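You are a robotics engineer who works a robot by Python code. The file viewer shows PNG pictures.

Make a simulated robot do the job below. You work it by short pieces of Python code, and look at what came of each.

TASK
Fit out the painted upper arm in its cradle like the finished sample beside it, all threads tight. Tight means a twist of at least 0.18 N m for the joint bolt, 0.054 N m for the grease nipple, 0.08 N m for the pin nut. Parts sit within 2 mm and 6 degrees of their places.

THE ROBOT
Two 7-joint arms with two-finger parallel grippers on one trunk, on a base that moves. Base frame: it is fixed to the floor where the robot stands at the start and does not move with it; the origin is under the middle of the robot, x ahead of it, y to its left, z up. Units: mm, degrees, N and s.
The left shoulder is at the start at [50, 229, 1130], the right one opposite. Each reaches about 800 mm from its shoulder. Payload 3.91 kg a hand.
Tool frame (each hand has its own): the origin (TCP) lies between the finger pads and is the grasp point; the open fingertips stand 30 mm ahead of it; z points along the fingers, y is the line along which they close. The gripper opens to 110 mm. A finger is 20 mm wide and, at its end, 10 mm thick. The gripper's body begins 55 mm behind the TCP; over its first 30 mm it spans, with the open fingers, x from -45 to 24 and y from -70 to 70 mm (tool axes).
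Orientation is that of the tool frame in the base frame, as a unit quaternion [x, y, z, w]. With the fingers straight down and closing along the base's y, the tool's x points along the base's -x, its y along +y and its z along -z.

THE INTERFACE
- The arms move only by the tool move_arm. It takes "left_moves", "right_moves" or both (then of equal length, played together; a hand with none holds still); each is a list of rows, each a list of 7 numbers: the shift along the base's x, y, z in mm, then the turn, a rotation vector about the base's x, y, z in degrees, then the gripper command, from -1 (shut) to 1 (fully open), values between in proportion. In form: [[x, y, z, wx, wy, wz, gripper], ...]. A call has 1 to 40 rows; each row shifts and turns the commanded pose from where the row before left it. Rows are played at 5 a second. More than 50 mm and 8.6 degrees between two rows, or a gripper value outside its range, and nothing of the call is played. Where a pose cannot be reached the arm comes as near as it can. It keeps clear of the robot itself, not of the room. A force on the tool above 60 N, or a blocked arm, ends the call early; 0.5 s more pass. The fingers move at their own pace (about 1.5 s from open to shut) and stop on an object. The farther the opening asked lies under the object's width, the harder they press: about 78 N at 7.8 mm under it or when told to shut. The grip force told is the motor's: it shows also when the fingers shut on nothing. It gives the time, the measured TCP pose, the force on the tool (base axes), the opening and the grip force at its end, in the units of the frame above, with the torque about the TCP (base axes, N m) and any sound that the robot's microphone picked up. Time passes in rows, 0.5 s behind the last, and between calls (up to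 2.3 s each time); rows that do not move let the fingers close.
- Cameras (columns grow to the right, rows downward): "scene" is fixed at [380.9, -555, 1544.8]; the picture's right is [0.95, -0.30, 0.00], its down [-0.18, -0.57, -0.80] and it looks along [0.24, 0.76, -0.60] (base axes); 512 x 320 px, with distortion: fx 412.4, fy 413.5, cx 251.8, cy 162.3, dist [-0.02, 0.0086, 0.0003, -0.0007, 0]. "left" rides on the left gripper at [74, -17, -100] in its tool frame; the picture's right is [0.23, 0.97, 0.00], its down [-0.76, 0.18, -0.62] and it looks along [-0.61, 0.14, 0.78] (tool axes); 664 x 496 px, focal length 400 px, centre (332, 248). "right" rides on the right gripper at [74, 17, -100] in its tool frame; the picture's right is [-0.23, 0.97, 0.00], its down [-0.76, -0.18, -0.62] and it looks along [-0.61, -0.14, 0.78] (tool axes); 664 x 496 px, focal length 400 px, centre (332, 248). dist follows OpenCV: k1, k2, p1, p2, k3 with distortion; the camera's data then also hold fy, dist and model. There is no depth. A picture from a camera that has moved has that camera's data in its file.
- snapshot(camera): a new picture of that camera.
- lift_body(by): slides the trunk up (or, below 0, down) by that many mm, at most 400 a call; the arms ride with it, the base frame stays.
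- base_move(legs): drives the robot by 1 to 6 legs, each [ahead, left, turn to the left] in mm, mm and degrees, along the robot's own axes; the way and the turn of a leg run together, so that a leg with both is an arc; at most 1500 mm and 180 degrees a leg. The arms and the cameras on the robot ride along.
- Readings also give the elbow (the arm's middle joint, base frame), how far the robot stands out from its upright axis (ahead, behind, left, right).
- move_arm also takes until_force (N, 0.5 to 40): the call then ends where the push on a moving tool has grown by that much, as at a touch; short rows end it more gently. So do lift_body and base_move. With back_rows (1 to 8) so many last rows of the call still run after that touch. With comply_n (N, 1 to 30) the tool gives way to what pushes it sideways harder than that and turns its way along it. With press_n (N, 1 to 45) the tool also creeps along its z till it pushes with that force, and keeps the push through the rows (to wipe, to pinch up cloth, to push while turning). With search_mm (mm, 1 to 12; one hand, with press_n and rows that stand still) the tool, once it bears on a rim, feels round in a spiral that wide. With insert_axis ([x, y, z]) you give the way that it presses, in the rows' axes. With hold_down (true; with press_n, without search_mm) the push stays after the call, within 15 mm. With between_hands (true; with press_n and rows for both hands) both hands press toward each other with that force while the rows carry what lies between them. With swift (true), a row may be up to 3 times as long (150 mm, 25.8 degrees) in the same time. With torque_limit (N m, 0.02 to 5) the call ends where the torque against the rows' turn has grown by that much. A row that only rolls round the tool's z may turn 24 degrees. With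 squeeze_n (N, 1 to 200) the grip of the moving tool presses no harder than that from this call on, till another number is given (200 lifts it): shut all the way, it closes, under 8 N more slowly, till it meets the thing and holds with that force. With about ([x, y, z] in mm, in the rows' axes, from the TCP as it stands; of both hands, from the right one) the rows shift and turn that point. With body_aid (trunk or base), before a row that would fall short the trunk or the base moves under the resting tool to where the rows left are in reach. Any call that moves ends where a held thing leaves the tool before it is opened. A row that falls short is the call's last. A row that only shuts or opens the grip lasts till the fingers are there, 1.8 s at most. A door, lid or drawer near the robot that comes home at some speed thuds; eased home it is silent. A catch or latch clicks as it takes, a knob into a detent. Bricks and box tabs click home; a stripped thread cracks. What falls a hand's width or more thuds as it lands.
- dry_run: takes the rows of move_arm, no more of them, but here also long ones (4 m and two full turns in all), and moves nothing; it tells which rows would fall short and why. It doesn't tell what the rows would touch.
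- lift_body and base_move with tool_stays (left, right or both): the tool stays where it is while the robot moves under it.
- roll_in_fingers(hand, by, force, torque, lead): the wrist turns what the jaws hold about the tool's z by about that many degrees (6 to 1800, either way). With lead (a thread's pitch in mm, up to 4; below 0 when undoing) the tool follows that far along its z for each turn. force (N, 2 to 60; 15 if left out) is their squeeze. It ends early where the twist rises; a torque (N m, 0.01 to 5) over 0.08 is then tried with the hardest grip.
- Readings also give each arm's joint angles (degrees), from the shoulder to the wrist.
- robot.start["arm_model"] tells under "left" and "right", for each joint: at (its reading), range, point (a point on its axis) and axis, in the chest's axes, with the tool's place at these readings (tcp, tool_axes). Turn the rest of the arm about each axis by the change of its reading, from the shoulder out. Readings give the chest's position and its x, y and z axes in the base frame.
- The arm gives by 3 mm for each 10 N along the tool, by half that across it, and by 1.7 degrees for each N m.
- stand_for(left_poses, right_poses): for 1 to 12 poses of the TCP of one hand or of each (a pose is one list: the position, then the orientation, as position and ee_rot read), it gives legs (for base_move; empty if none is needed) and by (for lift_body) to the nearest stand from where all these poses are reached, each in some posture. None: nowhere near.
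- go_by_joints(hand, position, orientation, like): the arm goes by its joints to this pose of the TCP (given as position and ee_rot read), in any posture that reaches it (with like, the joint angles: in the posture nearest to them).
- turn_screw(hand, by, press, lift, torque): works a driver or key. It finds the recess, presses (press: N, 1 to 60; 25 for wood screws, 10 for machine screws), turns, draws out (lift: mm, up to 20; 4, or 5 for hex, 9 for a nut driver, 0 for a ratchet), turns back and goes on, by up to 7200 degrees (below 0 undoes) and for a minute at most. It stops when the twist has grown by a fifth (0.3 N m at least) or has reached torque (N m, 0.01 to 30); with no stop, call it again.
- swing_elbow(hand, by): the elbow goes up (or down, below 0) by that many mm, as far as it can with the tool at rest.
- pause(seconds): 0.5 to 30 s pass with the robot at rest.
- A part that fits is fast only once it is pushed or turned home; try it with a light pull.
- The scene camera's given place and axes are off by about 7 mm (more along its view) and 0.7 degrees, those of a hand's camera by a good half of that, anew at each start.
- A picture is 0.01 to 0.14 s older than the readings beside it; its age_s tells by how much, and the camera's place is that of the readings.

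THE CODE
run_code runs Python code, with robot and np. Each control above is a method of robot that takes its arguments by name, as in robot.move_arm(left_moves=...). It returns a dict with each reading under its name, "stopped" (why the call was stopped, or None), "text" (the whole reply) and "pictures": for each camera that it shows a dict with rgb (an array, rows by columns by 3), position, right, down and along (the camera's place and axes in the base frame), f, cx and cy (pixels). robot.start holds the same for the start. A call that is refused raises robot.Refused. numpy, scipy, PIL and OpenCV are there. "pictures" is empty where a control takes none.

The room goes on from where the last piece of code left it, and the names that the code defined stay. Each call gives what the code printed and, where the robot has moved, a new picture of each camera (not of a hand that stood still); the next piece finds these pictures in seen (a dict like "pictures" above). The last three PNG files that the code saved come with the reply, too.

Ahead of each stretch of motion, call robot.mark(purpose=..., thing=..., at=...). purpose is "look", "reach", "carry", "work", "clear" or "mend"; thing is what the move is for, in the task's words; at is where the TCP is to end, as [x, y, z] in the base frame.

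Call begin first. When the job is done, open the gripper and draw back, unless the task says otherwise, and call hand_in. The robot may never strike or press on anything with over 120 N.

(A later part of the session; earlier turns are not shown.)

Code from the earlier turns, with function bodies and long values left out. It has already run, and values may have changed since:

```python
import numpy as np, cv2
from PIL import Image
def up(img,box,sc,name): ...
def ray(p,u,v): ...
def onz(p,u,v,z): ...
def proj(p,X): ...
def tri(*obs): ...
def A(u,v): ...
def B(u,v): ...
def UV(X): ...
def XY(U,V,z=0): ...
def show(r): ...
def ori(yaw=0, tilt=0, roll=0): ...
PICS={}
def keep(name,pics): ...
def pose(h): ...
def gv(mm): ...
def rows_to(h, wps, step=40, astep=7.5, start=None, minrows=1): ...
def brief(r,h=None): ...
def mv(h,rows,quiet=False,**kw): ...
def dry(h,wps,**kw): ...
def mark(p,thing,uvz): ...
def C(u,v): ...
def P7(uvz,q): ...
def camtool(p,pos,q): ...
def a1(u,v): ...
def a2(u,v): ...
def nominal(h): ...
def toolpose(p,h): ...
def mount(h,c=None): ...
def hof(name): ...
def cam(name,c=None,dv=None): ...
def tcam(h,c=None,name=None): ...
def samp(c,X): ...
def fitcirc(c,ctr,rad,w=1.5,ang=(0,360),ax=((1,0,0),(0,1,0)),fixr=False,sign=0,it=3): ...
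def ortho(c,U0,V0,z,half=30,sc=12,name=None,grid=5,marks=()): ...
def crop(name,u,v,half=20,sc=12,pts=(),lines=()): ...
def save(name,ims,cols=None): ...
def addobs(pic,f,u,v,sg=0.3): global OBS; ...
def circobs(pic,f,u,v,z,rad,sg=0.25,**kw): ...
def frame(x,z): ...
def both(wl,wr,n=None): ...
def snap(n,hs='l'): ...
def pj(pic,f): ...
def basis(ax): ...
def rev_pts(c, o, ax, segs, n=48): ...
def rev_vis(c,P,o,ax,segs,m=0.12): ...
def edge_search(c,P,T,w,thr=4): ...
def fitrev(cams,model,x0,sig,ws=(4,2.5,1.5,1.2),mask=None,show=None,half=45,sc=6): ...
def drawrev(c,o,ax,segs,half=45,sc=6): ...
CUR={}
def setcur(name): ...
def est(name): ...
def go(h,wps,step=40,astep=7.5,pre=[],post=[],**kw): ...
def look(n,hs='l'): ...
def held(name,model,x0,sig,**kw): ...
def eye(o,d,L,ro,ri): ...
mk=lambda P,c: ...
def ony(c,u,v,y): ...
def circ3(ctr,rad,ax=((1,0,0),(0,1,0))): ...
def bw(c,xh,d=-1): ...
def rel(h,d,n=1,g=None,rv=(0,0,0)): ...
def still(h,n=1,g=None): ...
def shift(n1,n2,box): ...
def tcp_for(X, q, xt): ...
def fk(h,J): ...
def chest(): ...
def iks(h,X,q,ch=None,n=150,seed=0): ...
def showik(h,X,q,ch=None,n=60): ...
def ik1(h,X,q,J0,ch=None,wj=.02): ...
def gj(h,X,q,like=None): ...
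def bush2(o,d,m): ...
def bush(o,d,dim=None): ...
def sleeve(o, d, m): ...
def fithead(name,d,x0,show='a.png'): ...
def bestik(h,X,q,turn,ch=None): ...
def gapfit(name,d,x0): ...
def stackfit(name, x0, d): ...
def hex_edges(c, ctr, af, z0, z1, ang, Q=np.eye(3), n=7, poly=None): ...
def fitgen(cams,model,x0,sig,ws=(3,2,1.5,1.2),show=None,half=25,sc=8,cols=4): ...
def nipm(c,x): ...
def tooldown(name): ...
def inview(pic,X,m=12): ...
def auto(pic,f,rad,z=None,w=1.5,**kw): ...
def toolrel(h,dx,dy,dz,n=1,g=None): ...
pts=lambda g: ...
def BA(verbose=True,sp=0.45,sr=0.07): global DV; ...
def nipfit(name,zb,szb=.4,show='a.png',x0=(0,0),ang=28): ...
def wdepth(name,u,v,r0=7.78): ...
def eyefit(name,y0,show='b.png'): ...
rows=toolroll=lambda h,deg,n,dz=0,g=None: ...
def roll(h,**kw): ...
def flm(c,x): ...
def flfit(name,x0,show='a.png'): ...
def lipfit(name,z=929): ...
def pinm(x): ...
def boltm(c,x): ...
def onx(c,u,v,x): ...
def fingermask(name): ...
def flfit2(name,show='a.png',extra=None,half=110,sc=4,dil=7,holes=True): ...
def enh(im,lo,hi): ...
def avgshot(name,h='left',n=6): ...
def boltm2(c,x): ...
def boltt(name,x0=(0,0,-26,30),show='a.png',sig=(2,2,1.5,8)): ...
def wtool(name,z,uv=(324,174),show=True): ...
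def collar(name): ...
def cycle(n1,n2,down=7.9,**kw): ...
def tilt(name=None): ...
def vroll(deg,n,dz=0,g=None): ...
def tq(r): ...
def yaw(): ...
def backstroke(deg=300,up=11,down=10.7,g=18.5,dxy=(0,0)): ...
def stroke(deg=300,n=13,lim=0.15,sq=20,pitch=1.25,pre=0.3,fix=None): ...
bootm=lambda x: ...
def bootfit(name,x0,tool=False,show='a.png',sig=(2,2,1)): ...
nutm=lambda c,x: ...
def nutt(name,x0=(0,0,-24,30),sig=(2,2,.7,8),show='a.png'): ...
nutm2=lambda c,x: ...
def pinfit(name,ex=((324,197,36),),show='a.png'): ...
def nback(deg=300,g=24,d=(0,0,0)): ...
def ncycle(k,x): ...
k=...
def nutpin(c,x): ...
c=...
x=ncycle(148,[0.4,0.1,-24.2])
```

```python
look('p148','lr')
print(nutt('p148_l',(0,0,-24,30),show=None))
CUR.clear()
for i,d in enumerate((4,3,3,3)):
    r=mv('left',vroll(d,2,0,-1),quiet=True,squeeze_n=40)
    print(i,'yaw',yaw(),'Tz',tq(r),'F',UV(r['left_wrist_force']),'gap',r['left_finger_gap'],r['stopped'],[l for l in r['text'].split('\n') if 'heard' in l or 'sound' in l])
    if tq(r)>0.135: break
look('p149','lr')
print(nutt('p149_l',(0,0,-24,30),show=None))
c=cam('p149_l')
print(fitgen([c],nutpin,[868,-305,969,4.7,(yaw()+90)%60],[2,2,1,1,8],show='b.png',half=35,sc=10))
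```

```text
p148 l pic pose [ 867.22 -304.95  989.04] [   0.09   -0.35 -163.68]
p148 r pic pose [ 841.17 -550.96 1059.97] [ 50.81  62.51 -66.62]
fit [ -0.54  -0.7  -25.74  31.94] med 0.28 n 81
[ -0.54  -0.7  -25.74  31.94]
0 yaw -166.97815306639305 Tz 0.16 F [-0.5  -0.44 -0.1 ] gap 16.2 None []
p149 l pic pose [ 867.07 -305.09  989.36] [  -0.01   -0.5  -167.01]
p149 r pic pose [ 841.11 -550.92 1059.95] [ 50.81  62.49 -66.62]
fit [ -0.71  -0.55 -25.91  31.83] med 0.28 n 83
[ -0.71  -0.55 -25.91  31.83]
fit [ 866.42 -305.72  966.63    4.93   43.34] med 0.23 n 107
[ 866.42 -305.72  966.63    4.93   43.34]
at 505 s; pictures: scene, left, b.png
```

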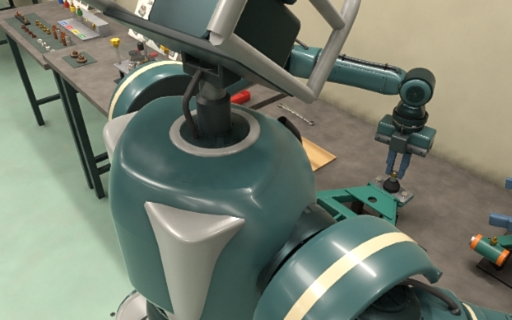

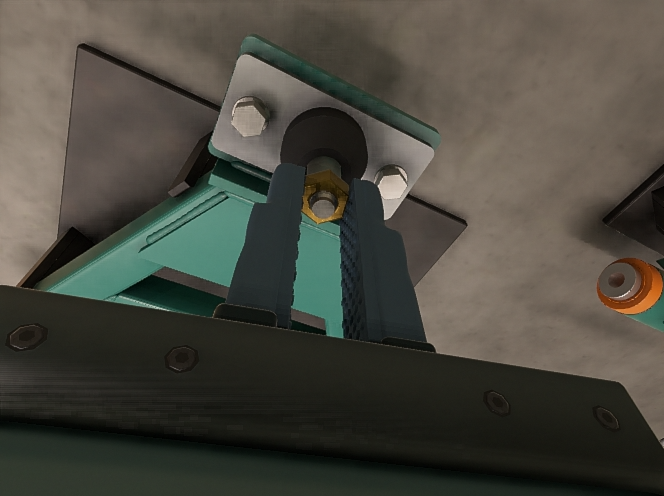

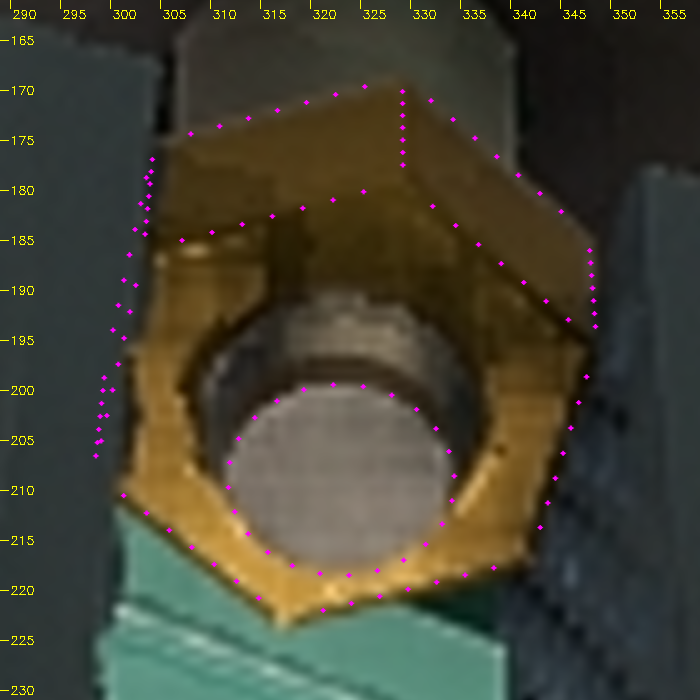

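```python
ims=[]
for n,uv,a0 in (('p2_r',(332.4,204),None),('s1_r',(398.3,284.8),None)):
    c=cam(n);X=onz(c,*uv,971)
    print(n,'px per mm z',proj(c,X+[0,0,1])[0]-proj(c,X)[0])
c=cam('p2_r');X=onz(c,332.4,204,971)
v=onz(c,329.3,189.5,965.5);a=(np.degrees(np.arctan2(v[1]-X[1],v[0]-X[0]))-30)%60;print(a)
x=fitgen([c],nutpin,[X[0],X[1],971,5.3,a],[1,1,.1,1.5,6],ws=(1.5,1.2,1.0),show='a.png',half=22,sc=18)
c=cam('s1_r');X=onz(c,398.3,284.8,971)
x=fitgen([c],nutpin,[X[0],X[1],971,5.3,a],[1,1,.1,1.5,6],ws=(1.5,1.2,1.0),show='b.png',half=22,sc=18)
```

```text
p2_r px per mm z [0.08 0.98]
s1_r px per mm z [0.17 0.89]
28.778755228315987
fit [1085.37 -664.52  970.98    4.37   27.35] med 0.24 n 111
fit [1083.56 -664.41  971.      3.42   31.75] med 0.25 n 91
at 505 s; pictures: a.png, b.png
```

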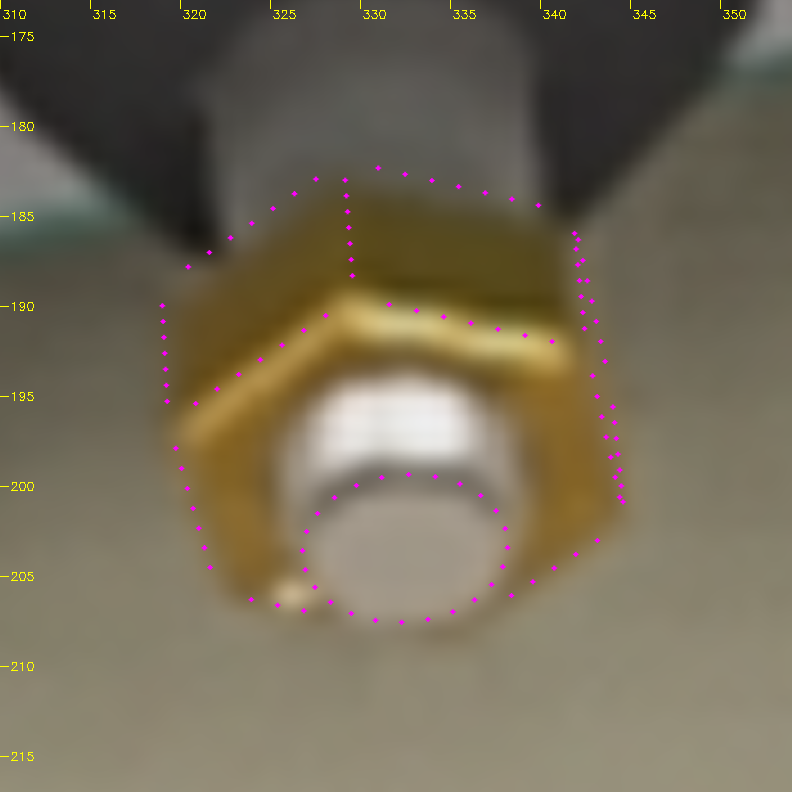

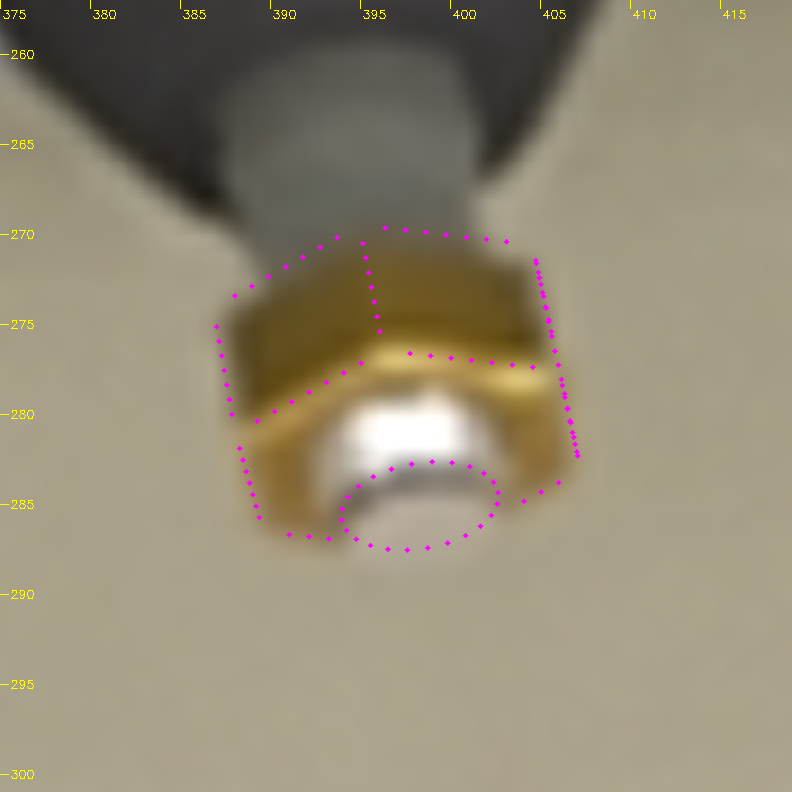

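```python
def views(X,margin=45):
    out=[]
    for n in PICS:
        if n[0]=='_' or n[-2:] not in('_l','_r'): continue
        try: c=cam(n)
        except Exception: continue
        d=(np.array(X)-c['position'])@c['along']
        if d<20: continue
        u,v=proj(c,X)[0]
        lim=283+u*0.155 if n[-1]=='l' else 365-u*0.155
        if margin<u<664-margin and 20<v<lim-15: out.append((round(d),n,int(u),int(v)))
    return sorted(out)
print(views([842,175,860])[:25]);print(views([918,181,860])[:25])
save('a.png',[crop('p88_l',322,305,(55,40),6),crop('p81_l',335,298,(55,45),6),crop('p66_l',388,95,(55,70),5),crop('p130_l',615,100,(50,55),6),crop('p45_l',612,362,(55,45),6),crop('p66_l',232,250,(55,55),6)],3)
```

```text
[(117, 'p66_l', 390, 111), (119, 'p65_l', 379, 108), (138, 'p64_l', 380, 86), (184, 'p81_l', 344, 303), (474, 'p2_l', 377, 97), (554, 'p1_l', 373, 192), (609, 'p0_l', 330, 243)]
[(153, 'p66_l', 243, 259), (154, 'p65_l', 237, 255), (174, 'p64_l', 257, 226), (521, 'p2_l', 363, 156), (600, 'p1_l', 362, 236), (656, 'p0_l', 340, 279)]
at 505 s; pictures: a.png
```

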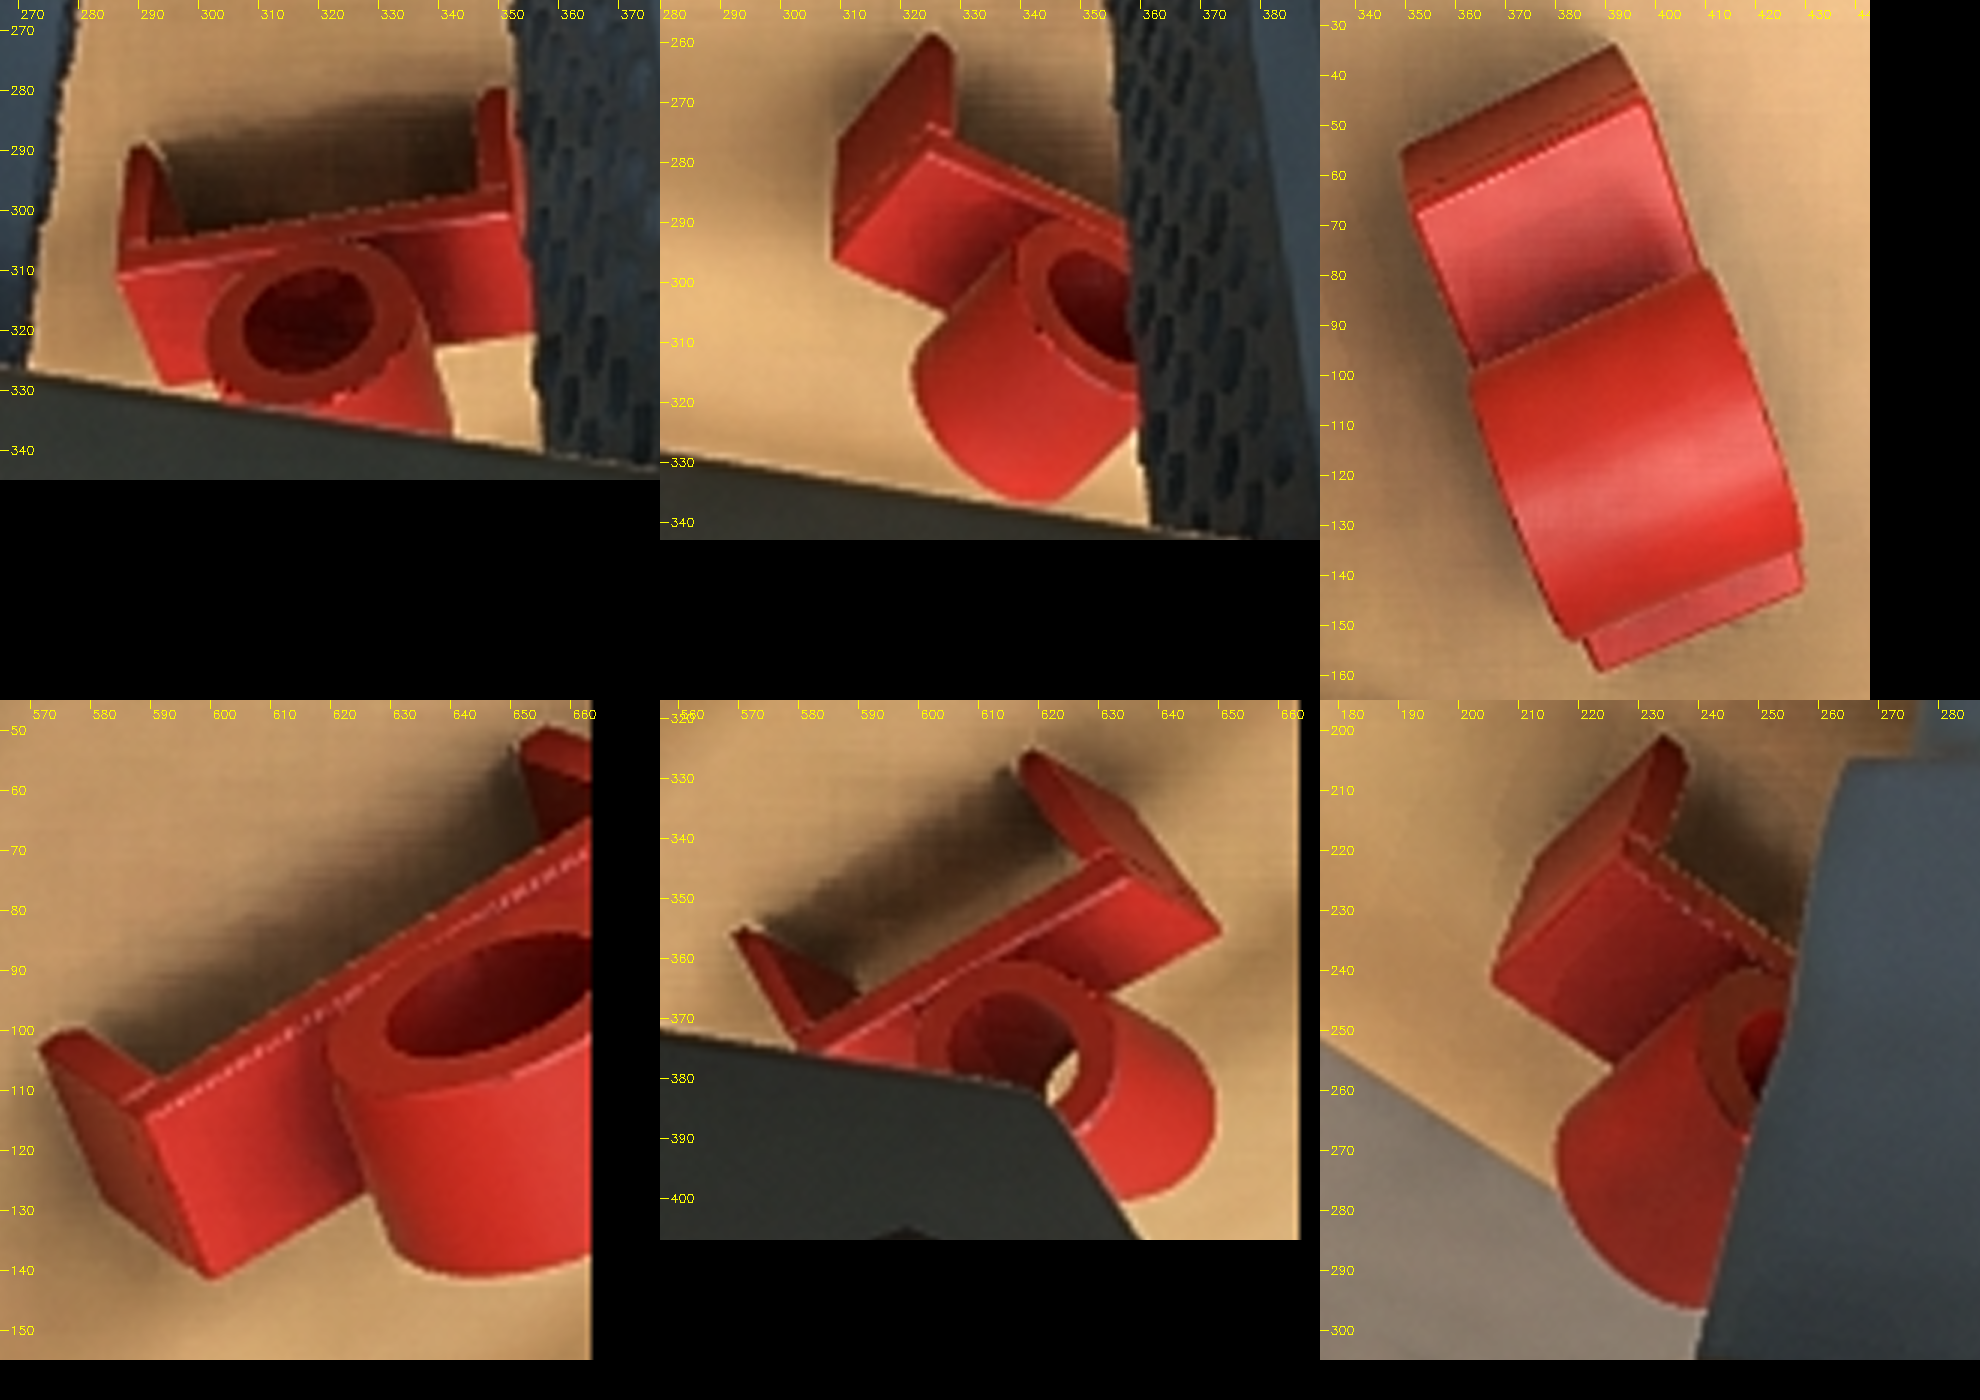

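```python
def clipm_full(c,x,n=7):
    u,v,z0,a,L,W,t,h,tp,Ro,zc,Wt,ri=x
    ca,sa=np.cos(np.radians(a)),np.sin(np.radians(a));Q=np.array([[ca,-sa,0],[sa,ca,0],[0,0,1]]);o=np.array([u,v,z0])
    cp=Q.T@(c['position']-o);P=[];T=[];s=np.linspace(.15,.85,n)[:,None]
    def seg(A,B):
        A,B=np.array(A,float),np.array(B,float);P.append(A+(B-A)*s);T.append(np.tile((B-A)/np.linalg.norm(B-A),(n,1)))
    l,w=L/2,W/2
    for sy in(-w,w):
        seg((-l,sy,h),(0,sy,h));seg((0,sy,h),(l,sy,h));seg((-l+t,sy,h-tp),(0,sy,h-tp));seg((0,sy,h-tp),(l-t,sy,h-tp))
        for sx in(-1,1): seg((sx*l,sy,0),(sx*l,sy,h));seg((sx*(l-t),sy,0),(sx*(l-t),sy,h-tp))
    for sx in(-1,1):
        seg((sx*l,-w,h),(sx*l,w,h));seg((sx*l,-w,0),(sx*l,w,0));seg((sx*(l-t),-w,0),(sx*(l-t),w,0))
    an=np.linspace(0,2*np.pi,24,endpoint=False);D=np.c_[np.cos(an),0*an,np.sin(an)];TT=np.c_[-np.sin(an),0*an,np.cos(an)]
    for sy in(-Wt/2,Wt/2):
        for r_ in(Ro,ri): P.append(D*r_+[0,sy,zc]);T.append(TT)
    d=np.array([cp[0],cp[2]-zc]);dn=np.linalg.norm(d);a0=np.arctan2(d[1],d[0]);b=np.arccos(Ro/dn)
    for sg in(-1,1):
        q=np.array([np.cos(a0+sg*b),np.sin(a0+sg*b)])*Ro;seg((q[0],-Wt/2,zc+q[1]),(q[0],Wt/2,zc+q[1]))
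    P=np.vstack(P);T=np.vstack(T)
    if c.get('_vis') is None or c.get('_vx') is None or np.abs(c['_vx']-x).max()>.3:
        dirs=cp-P;dirs/=np.linalg.norm(dirs,axis=1)[:,None];S=P[:,None,:]+dirs[:,None,:]*np.arange(.6,40,.6)[None,:,None];e=.15
        X,Y,Z=abs(S[...,0]),abs(S[...,1]),S[...,2];rr=np.hypot(S[...,0],Z-zc)
        ins=((X<l-e)&(Y<w-e)&(Z<h-e)&(Z>e)&((X>l-t+e)|(Z>h-tp+e)))|((Y<Wt/2-e)&(rr<Ro-e)&(rr>ri+e))
        if c.get('_bar'): ins|=(X<l-t-e)&(Z<h-tp-e)&(Z>-12)
        vis=~ins.any(1)
        Pw=P@Q.T+o;uv=np.round(proj(c,Pw)).astype(int);ok=(uv[:,0]>3)&(uv[:,0]<660)&(uv[:,1]>3)&(uv[:,1]<492);vis&=ok
        if c.get('_M') is not None: vis[ok]&=c['_M'][uv[ok,1],uv[ok,0]]==0
        c['_vis']=vis;c['_vx']=np.array(x)
    return P@Q.T+o,T@Q.T,c['_vis']
def mcam(name,tool=False,bar=False):
    c=dict(tooldown(name) if tool else cam(name));c['_bar']=bar
    im=PICS[name]['rgb'].astype(int)
    m=((im[...,2]-im[...,0]>10)&(im[...,2]-im[...,1]>3)).astype(np.uint8)
    m=cv2.morphologyEx(cv2.morphologyEx(m,cv2.MORPH_CLOSE,np.ones((7,7),np.uint8)),cv2.MORPH_OPEN,np.ones((3,3),np.uint8))
    yy,xx=np.mgrid[:496,:664]
    if name[-1]=='l': m[yy>283+xx*0.147]=1
    c['_M']=cv2.dilate(m,np.ones((7,7),np.uint8));return c
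c=cam('p66_l');A=onz(c,352.5,68.5,859);B=onz(c,398,45.5,859);C=onz(c,389.3,159.3,859);Dd=onz(c,429.7,142.5,859);print(A,B,C,Dd)
ctr=(A+B+C+Dd)/4;d=(C+Dd-A-B);ang=np.degrees(np.arctan2(d[1],d[0]));print(ctr,ang,np.linalg.norm(d)/2,np.linalg.norm(A-B))
x0=[ctr[0],ctr[1],846.2,ang,35,14,2.5,13,2.5,8,21,14,5]
x=fitgen([mcam(n) for n in('p66_l','p65_l','p64_l','p88_l','p81_l','p130_l','p45_l')],clipm_full,x0,[2,2,.3,4,2,2,1,2,1,2,2,2,2],ws=(6,4,3,2,1.5),show='a.png',half=70,sc=3,cols=4)
```

```text
[842.13 158.79 859.  ] [829.47 162.9  859.  ] [851.96 187.22 859.  ] [839.35 191.45 859.  ]
[840.73 175.09 859.  ] 70.92233424165163 30.148841963657752 13.313057096215674
fit [840.04 175.19 846.22  71.72  30.8   13.43  -0.02  14.01   1.48   8.07  21.84  13.63   5.28] med 0.49 n 736
at 505 s; pictures: a.png
```

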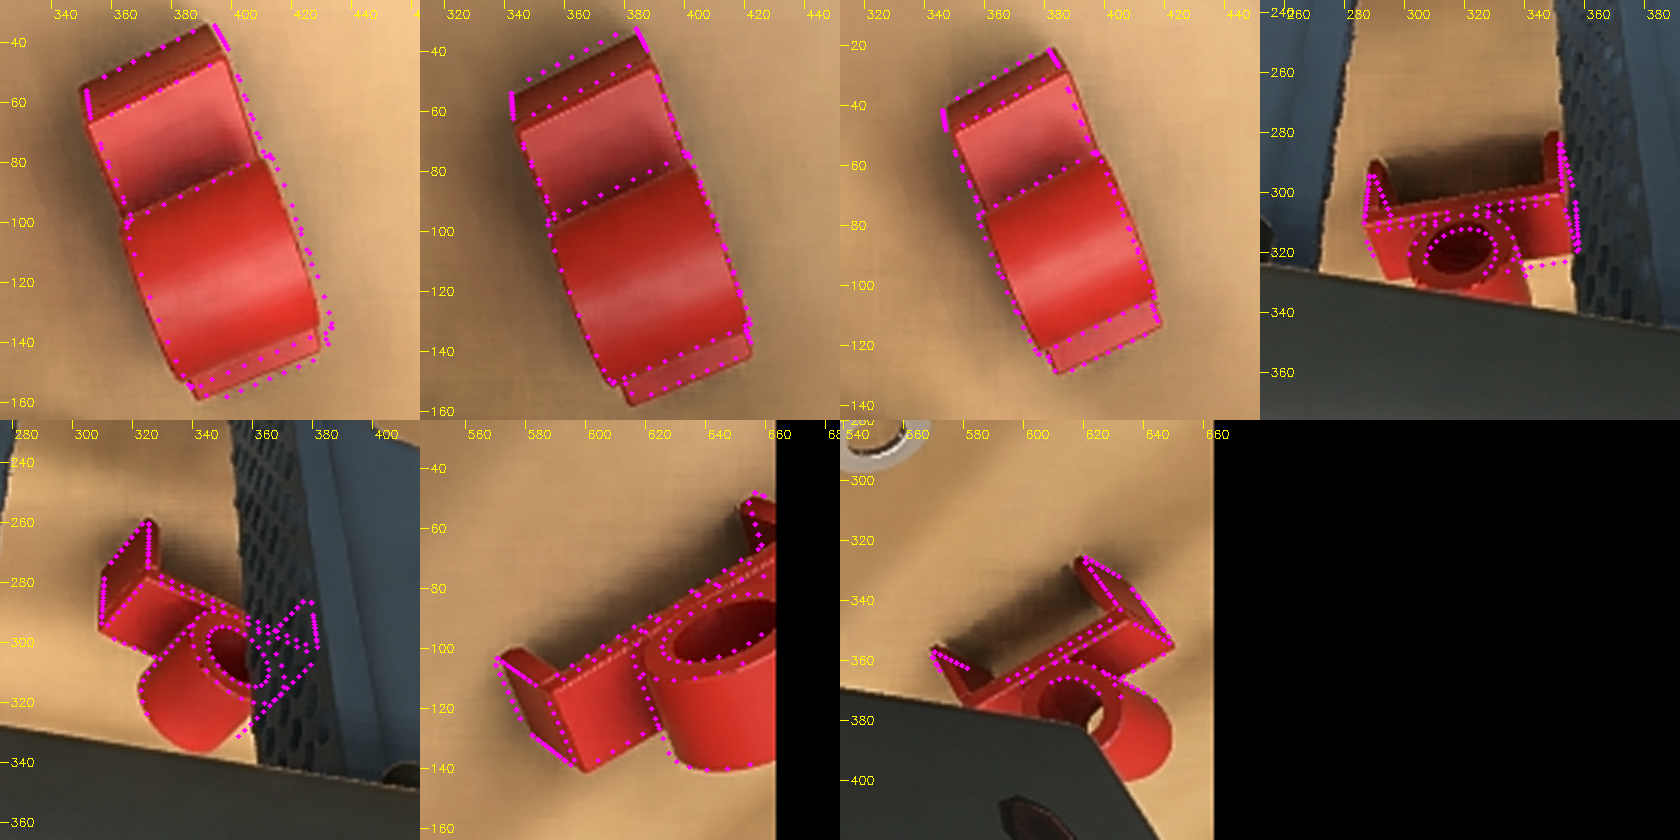

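```python
names=('p66_l','p64_l','p88_l','p81_l','p130_l','p45_l')
SH=[30.4,13.5,2.2,14,2.2,8,21.8,13.5,5]
cs=[mcam(n) for n in names];offs=[]
cv2.rectangle(cs[3]['_M'],(355,240),(420,350),1,-1);cv2.rectangle(cs[2]['_M'],(352,240),(420,350),1,-1)
for k,c in enumerate(cs):
    c['_k']=k
    x=fitgen([c],lambda c,x:clipm_full(c,np.r_[x,SH]),[840.3,175.2,846.2,71.5],[1.5,1.5,.7,1],ws=(6,4,3,2));offs+=list(x[:3])
def mj(c,x): k=c['_k'];return clipm_full(c,np.r_[x[10+3*k:13+3*k],x[:10]])
x=fitgen(cs,mj,np.r_[71.5,SH,offs],np.r_[2,1,1,.3,1,.3,1,1,1,1,np.tile([1,1,.3],len(cs))],ws=(2.5,2,1.5,1.2),show='a.png',half=65,sc=4,cols=3)
print(x[:10])
```

```text
fit [840.57 174.74 845.73  70.97] med 0.3 n 112
fit [839.55 175.41 846.42  70.9 ] med 0.36 n 111
fit [838.61 175.76 845.77  70.98] med 0.27 n 112
fit [839.61 174.58 846.41  71.48] med 0.29 n 90
fit [840.3  175.32 847.05  71.21] med 0.31 n 123
fit [839.65 175.66 846.38  71.59] med 0.31 n 103
fit [ 71.04  30.56  13.76   2.3   13.72   2.54   7.87  21.24  13.64   4.86 840.66 174.82 845.65 839.65 175.45 846.55 838.97 175.61 845.9  840.14 174.59
 846.38 840.72 175.26 847.04 840.17 175.3  846.44] med 0.19 n 647
[71.04 30.56 13.76  2.3  13.72  2.54  7.87 21.24 13.64  4.86]
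at 505 s; pictures: a.png
```

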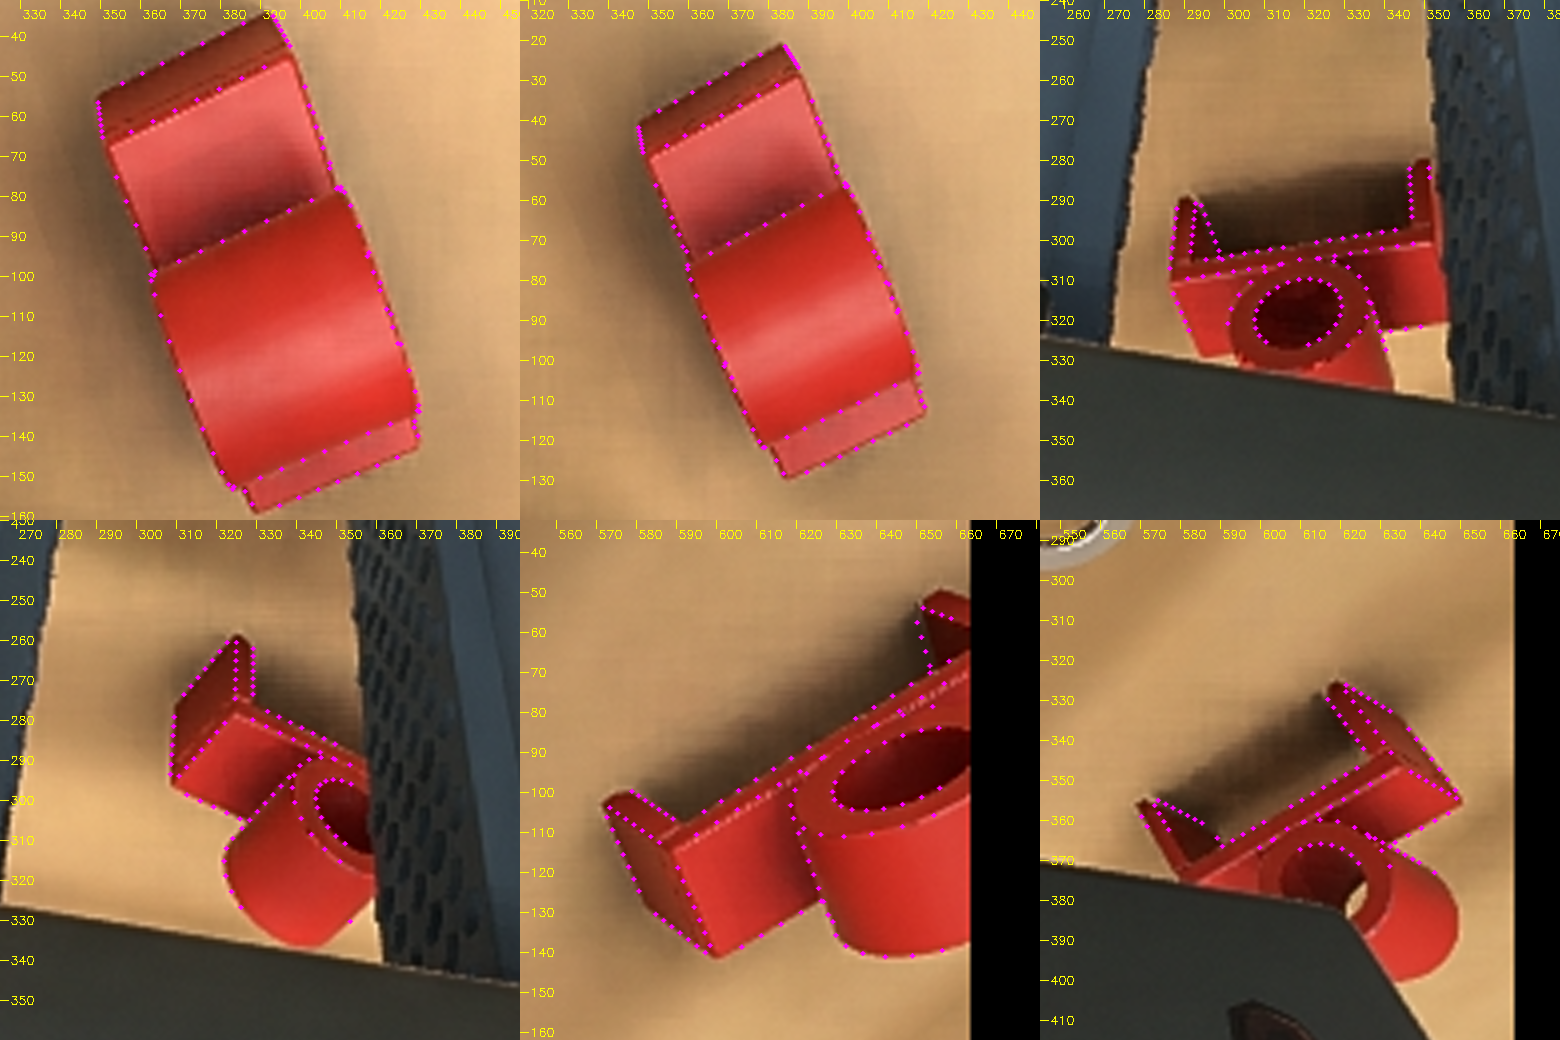

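```python
SH=list(x[1:10])
clipm=lambda c,x:clipm_full(c,np.r_[x,SH])
for n in ('p66_l','p64_l'):
    c=mcam(n);print(fitgen([c],clipm,[916,181,846.2,90],[3,3,.5,10],ws=(8,6,4,3,2,1.5),show='b.png',half=60,sc=5))
c=mcam('s1_r',bar=True)
ims=[]
for uv in ((299.5,132.3),(435.5,99.7)):
    X=onz(c,*uv,925);print(X)
    c=mcam('s1_r',bar=True)
    xs=fitgen([c],clipm,[X[0]+15.3,X[1],911.3,0],[3,3,.5,5],ws=(4,3,2,1.5),show='c.png',half=35,sc=10);ims.append(np.array(Image.open('c.png')))
save('a.png',ims,2)
print(views([718,-258,922])[:30]);print(views([718,-354,922])[:30])
```

```text
fit [914.79 180.86 846.19  90.72] med 0.13 n 93
[914.79 180.86 846.19  90.72]
fit [914.27 181.6  846.15  90.46] med 0.13 n 65
[914.27 181.6  846.15  90.46]
[ 928.92 -713.8   925.  ]
fit [ 943.43 -714.2   911.77    0.03] med 0.33 n 140
[ 928.88 -614.82  925.  ]
fit [ 943.6  -613.99  911.44    3.13] med 0.46 n 134
[(173, 'p14_l', 473, 260), (186, 'p15_l', 453, 293), (191, 'p17_l', 444, 290), (192, 'p16_l', 444, 287), (192, 'p18_l', 445, 288), (211, 'p118_l', 612, 310), (214, 'p117_l', 607, 304), (216, 'p141_l', 613, 184), (218, 'p59_l', 417, 326), (218, 'p60_l', 418, 326), (224, 'p58_l', 415, 314), (290, 'p6_l', 373, 323), (348, 'p1_r', 403, 124), (423, 'p11_r', 286, 92), (424, 'p100_r', 285, 91), (424, 'p102_r', 285, 91), (424, 'p103_r', 286, 91), (424, 'p117_r', 286, 91), (424, 'p118_r', 286, 91), (424, 'p119_r', 286, 91), (424, 'p120_r', 286, 91), (424, 'p121_r', 286, 91), (424, 'p133_r', 285, 91), (424, 'p134_r', 285, 91), (424, 'p135_r', 285, 91), (424, 'p142_r', 286, 91), (424, 'p146_r', 286, 91), (424, 'p147_r', 286, 91), (424, 'p149_r', 286, 91), (424, 'p14_r', 286, 92)]
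[(142, 'p22_l', 541, 113), (142, 'p23_l', 538, 114), (158, 'p21_l', 503, 182), (175, 'p69_l', 94, 230), (175, 'p71_l', 91, 231), (203, 'p103_l', 618, 336), (203, 'p107_l', 616, 340), (203, 'p109_l', 618, 342), (205, 'p105_l', 615, 339), (238, 'p143_l', 542, 288), (362, 'p1_r', 297, 148), (370, 'p11_r', 266, 155), (371, 'p100_r', 266, 154), (371, 'p103_r', 266, 154), (371, 'p135_r', 266, 154), (371, 'p14_r', 266, 155), (371, 'p15_r', 266, 155), (371, 'p16_r', 266, 153), (371, 'p26_r', 267, 154), (371, 'p3_r', 266, 155), (371, 'p47_r', 267, 155), (371, 'p58_r', 266, 155), (371, 'p59_r', 266, 155), (371, 'p61_r', 266, 155), (371, 'p63_r', 266, 155), (371, 'p76_r', 266, 155), (371, 'p77_r', 266, 155), (371, 'p78_r', 266, 155), (371, 'p79_r', 268, 154), (371, 'p9_r', 266, 155)]
at 505 s; pictures: b.png, c.png, a.png
```

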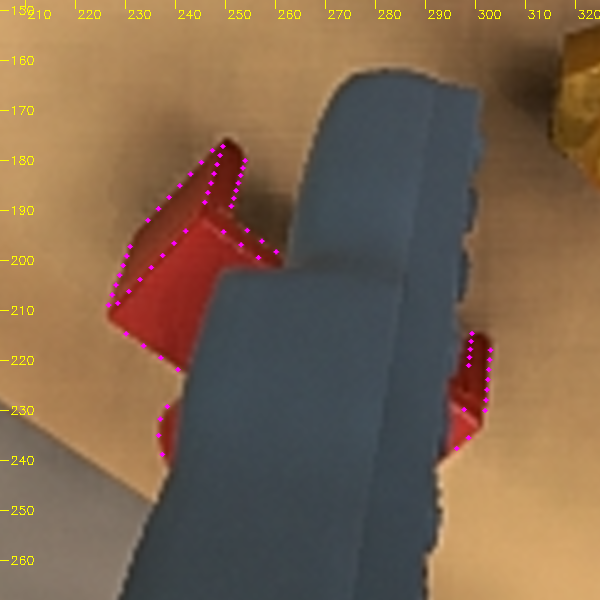

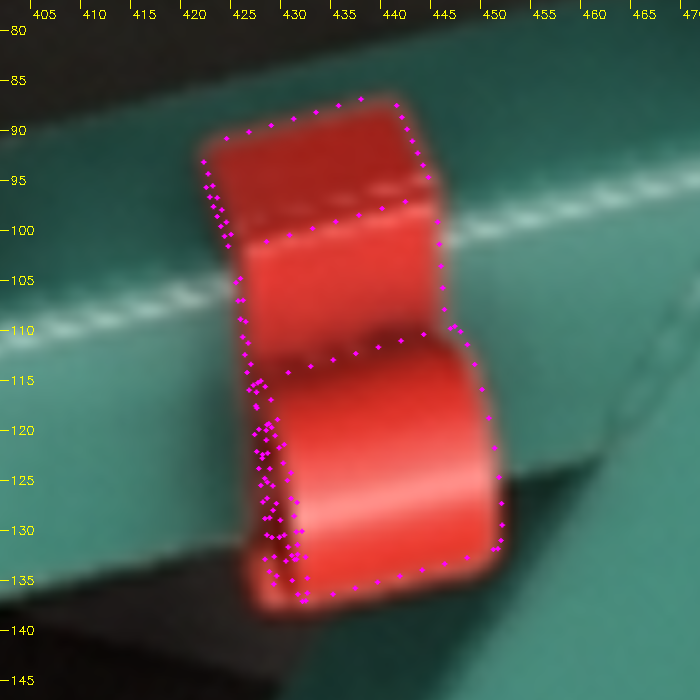

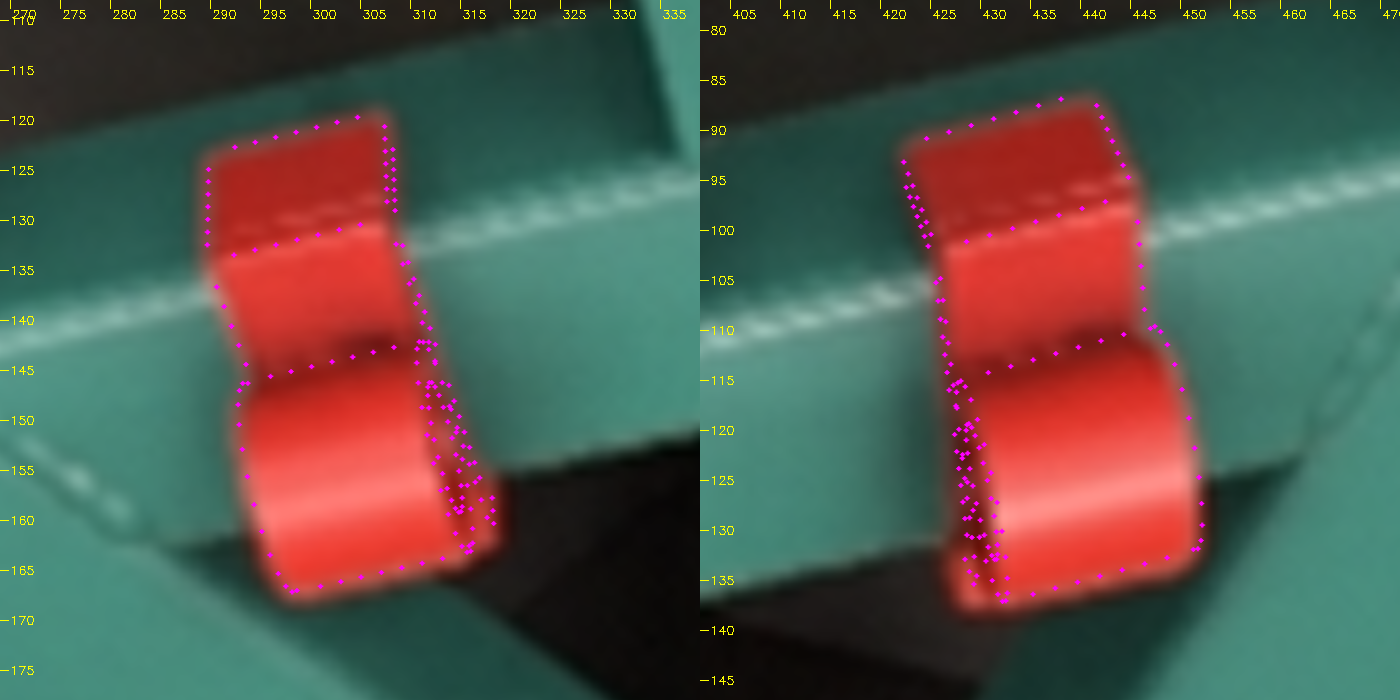

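```python
save('a.png',[ortho(cam('s1_r'),940,-664.3,923,(55,95),5,grid=10),ortho(cam('p1_r'),723,-306,923,(55,95),5,grid=10),ortho(cam('p141_l'),723,-306,923,(55,95),5,grid=10),ortho(cam('p149_r'),723,-306,923,(55,95),5,grid=10)],2)
save('b.png',[PICS[n]['rgb'] for n in ('p14_l','p21_l','p69_l','p149_r')],2)
```

```text
at 505 s; pictures: a.png, b.png
```

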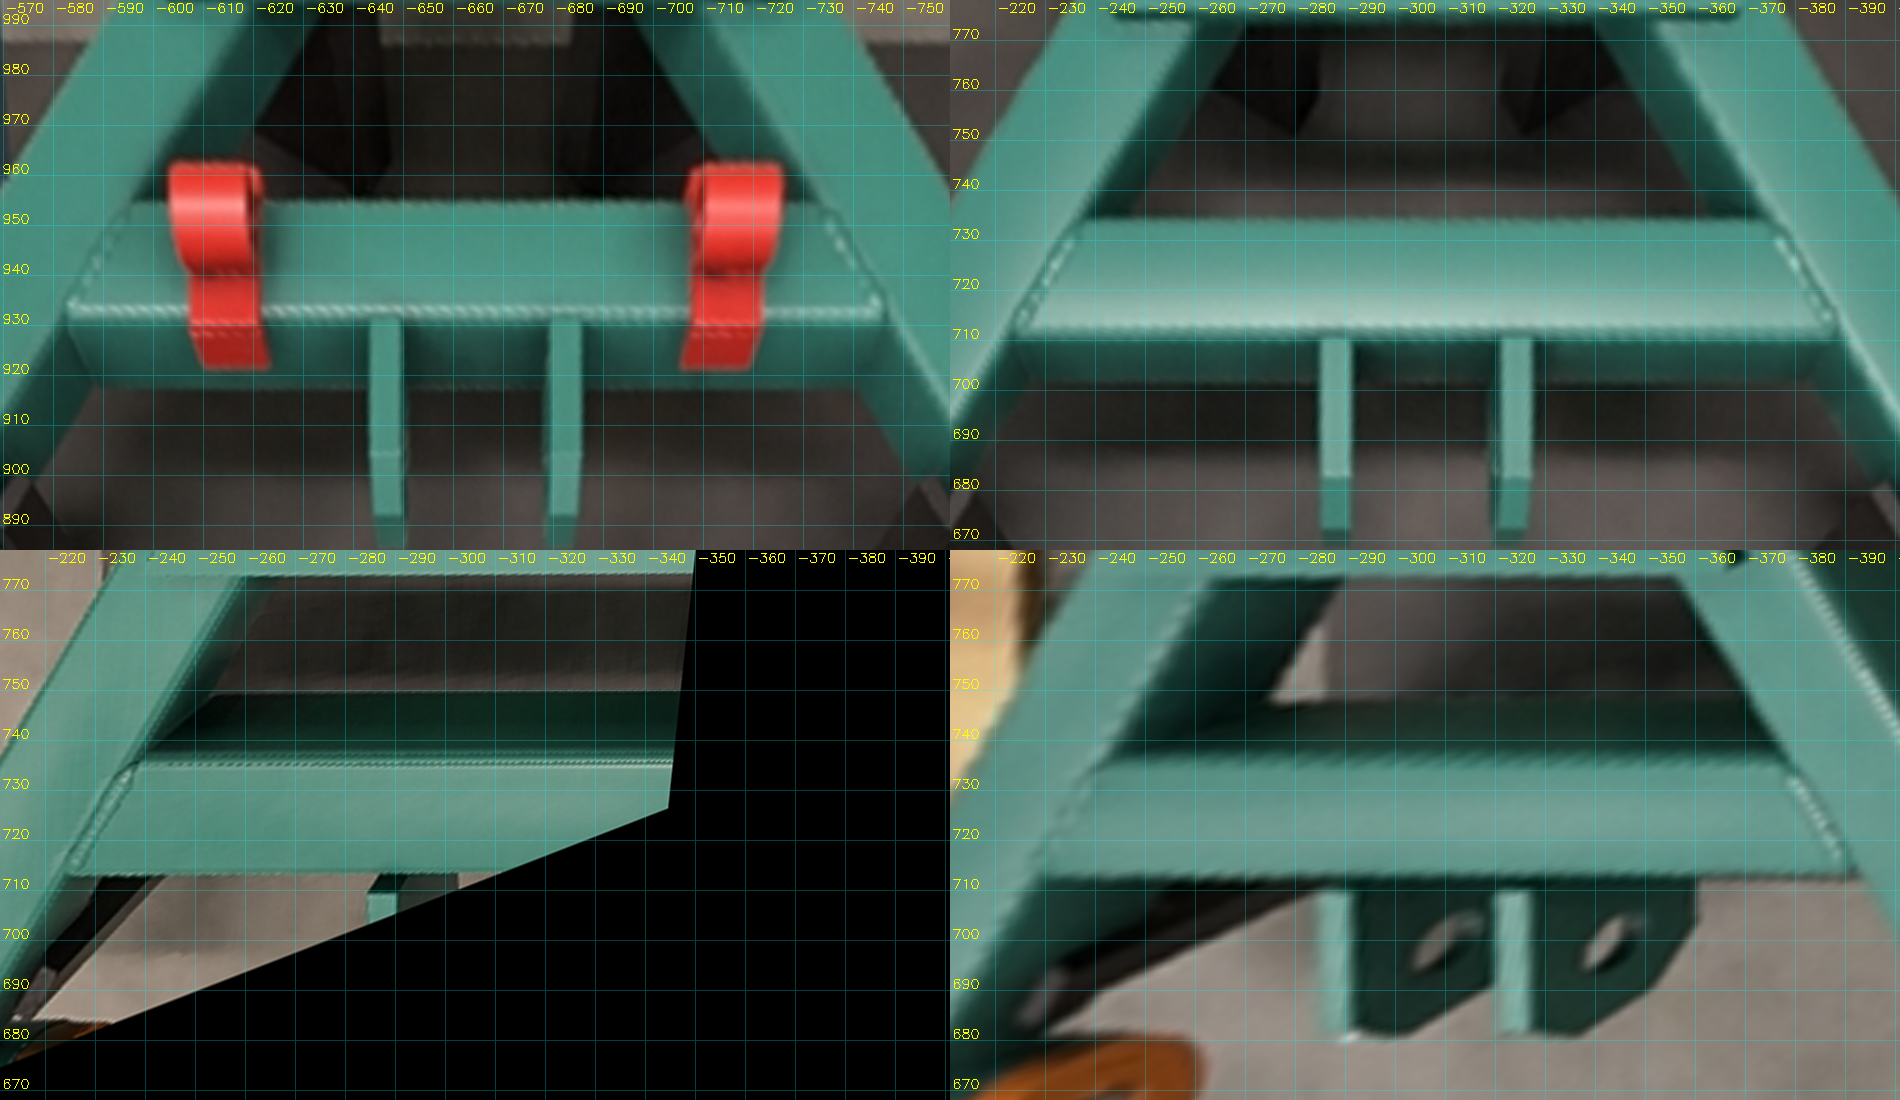

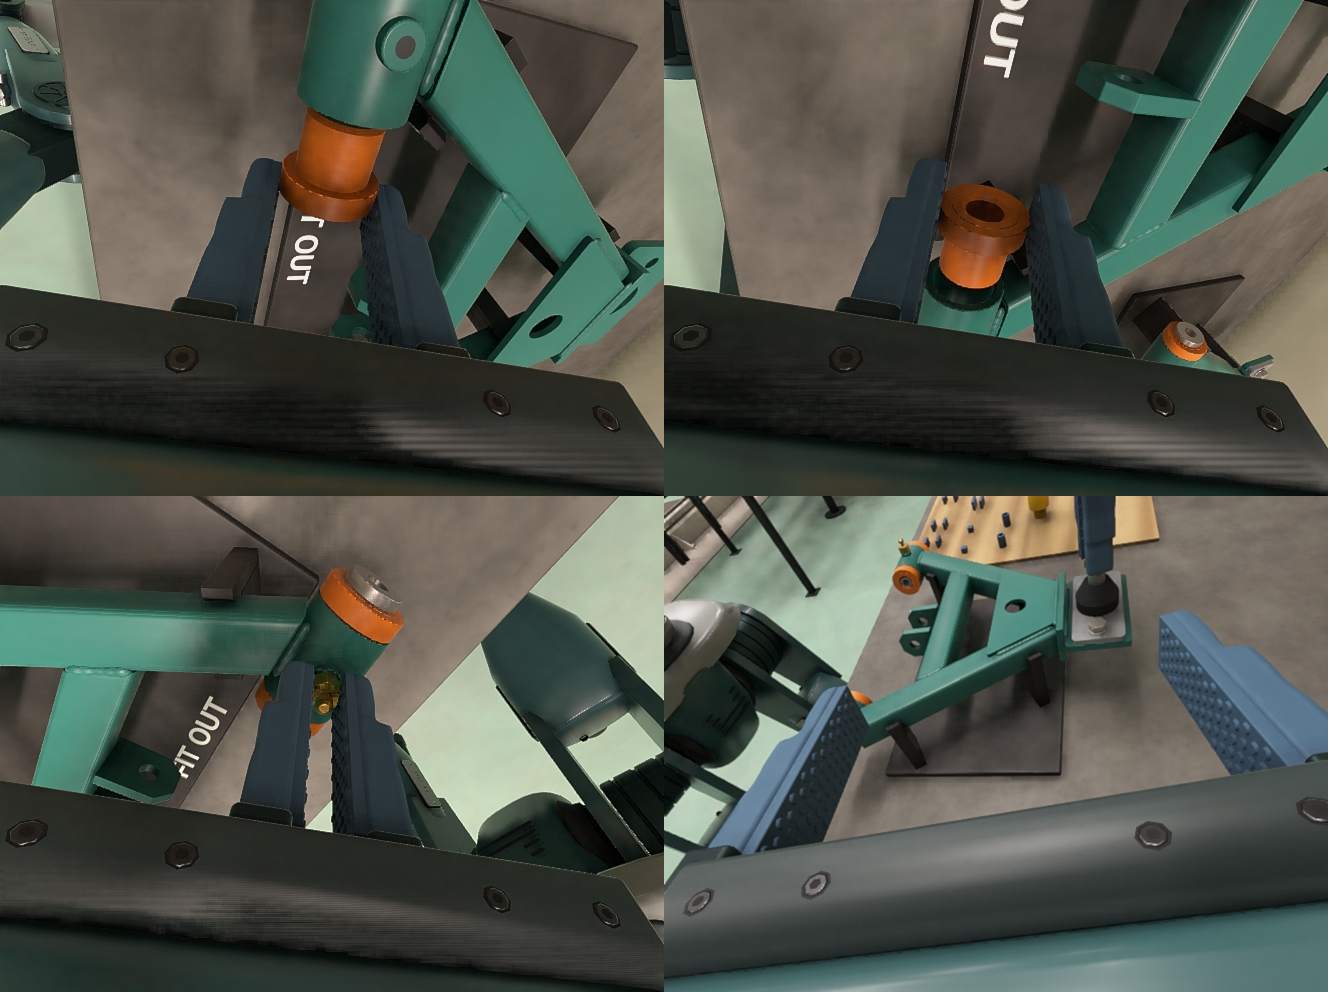

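```python
mark('clear','pin nut',(867.5,-305,1015))
CUR.clear();G=gv(25)
r=mv('left',still('left',2,G)+rel('left',(0,0,8),1,G)+rel('left',(0,0,18),1,G),quiet=True)
look('p150','lr')
mark('reach','hose clip',(840,175.2,891.7))
r=go('left',[((864,-240,1022),ori(-160),G,35),((843,130,975),ori(-113),G,45),((840,175.2,945),ori(-109),G,30),((840,175.2,915),ori(-109),G,15)],astep=8.4)
look('p151')
x=fitgen([mcam('p151_l')],clipm,[840,175.2,846.2,71],[2,2,.5,3],ws=(6,4,3,2,1.5),show='a.png',half=60,sc=7);print(cam('p151_l')['P'],yaw())
save('b.png',[PICS['p150_l']['rgb'],crop('p150_r',432,90,(62,62),4)],2)
```

```text
p150 l pic pose [ 867.45 -303.46 1015.92] [   0.09   -0.32 -167.48]
p150 r pic pose [ 841.18 -550.96 1059.96] [ 50.81  62.5  -66.62]
left UVz [838.82 173.08 913.3 ] rotvec [  -0.26    0.05 -109.24] F [ 0.71  0.68 -1.  ] T [-0.05  0.02 -0.01] gap 25.3 gf 0.0 elbow [ 548.92  181.92 1180.2 ] J [80.7, 76.1, -95.9, 74.7, 91.9, -75.3, -103.4]
t 510.1 stopped None chest [ 340.85 -319.45 1197.5 ]
  > left joints allow a turn about the tool's z of: [60.0, -270.0]
p151 l pic pose [839.13 173.05 913.01] [  -0.29    0.02 -109.13]
fit [840.44 174.49 846.19  70.87] med 0.25 n 160
[838.97 173.07 913.15] -109.24491796999207
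at 510 s; pictures: scene, left, a.png, b.png
```

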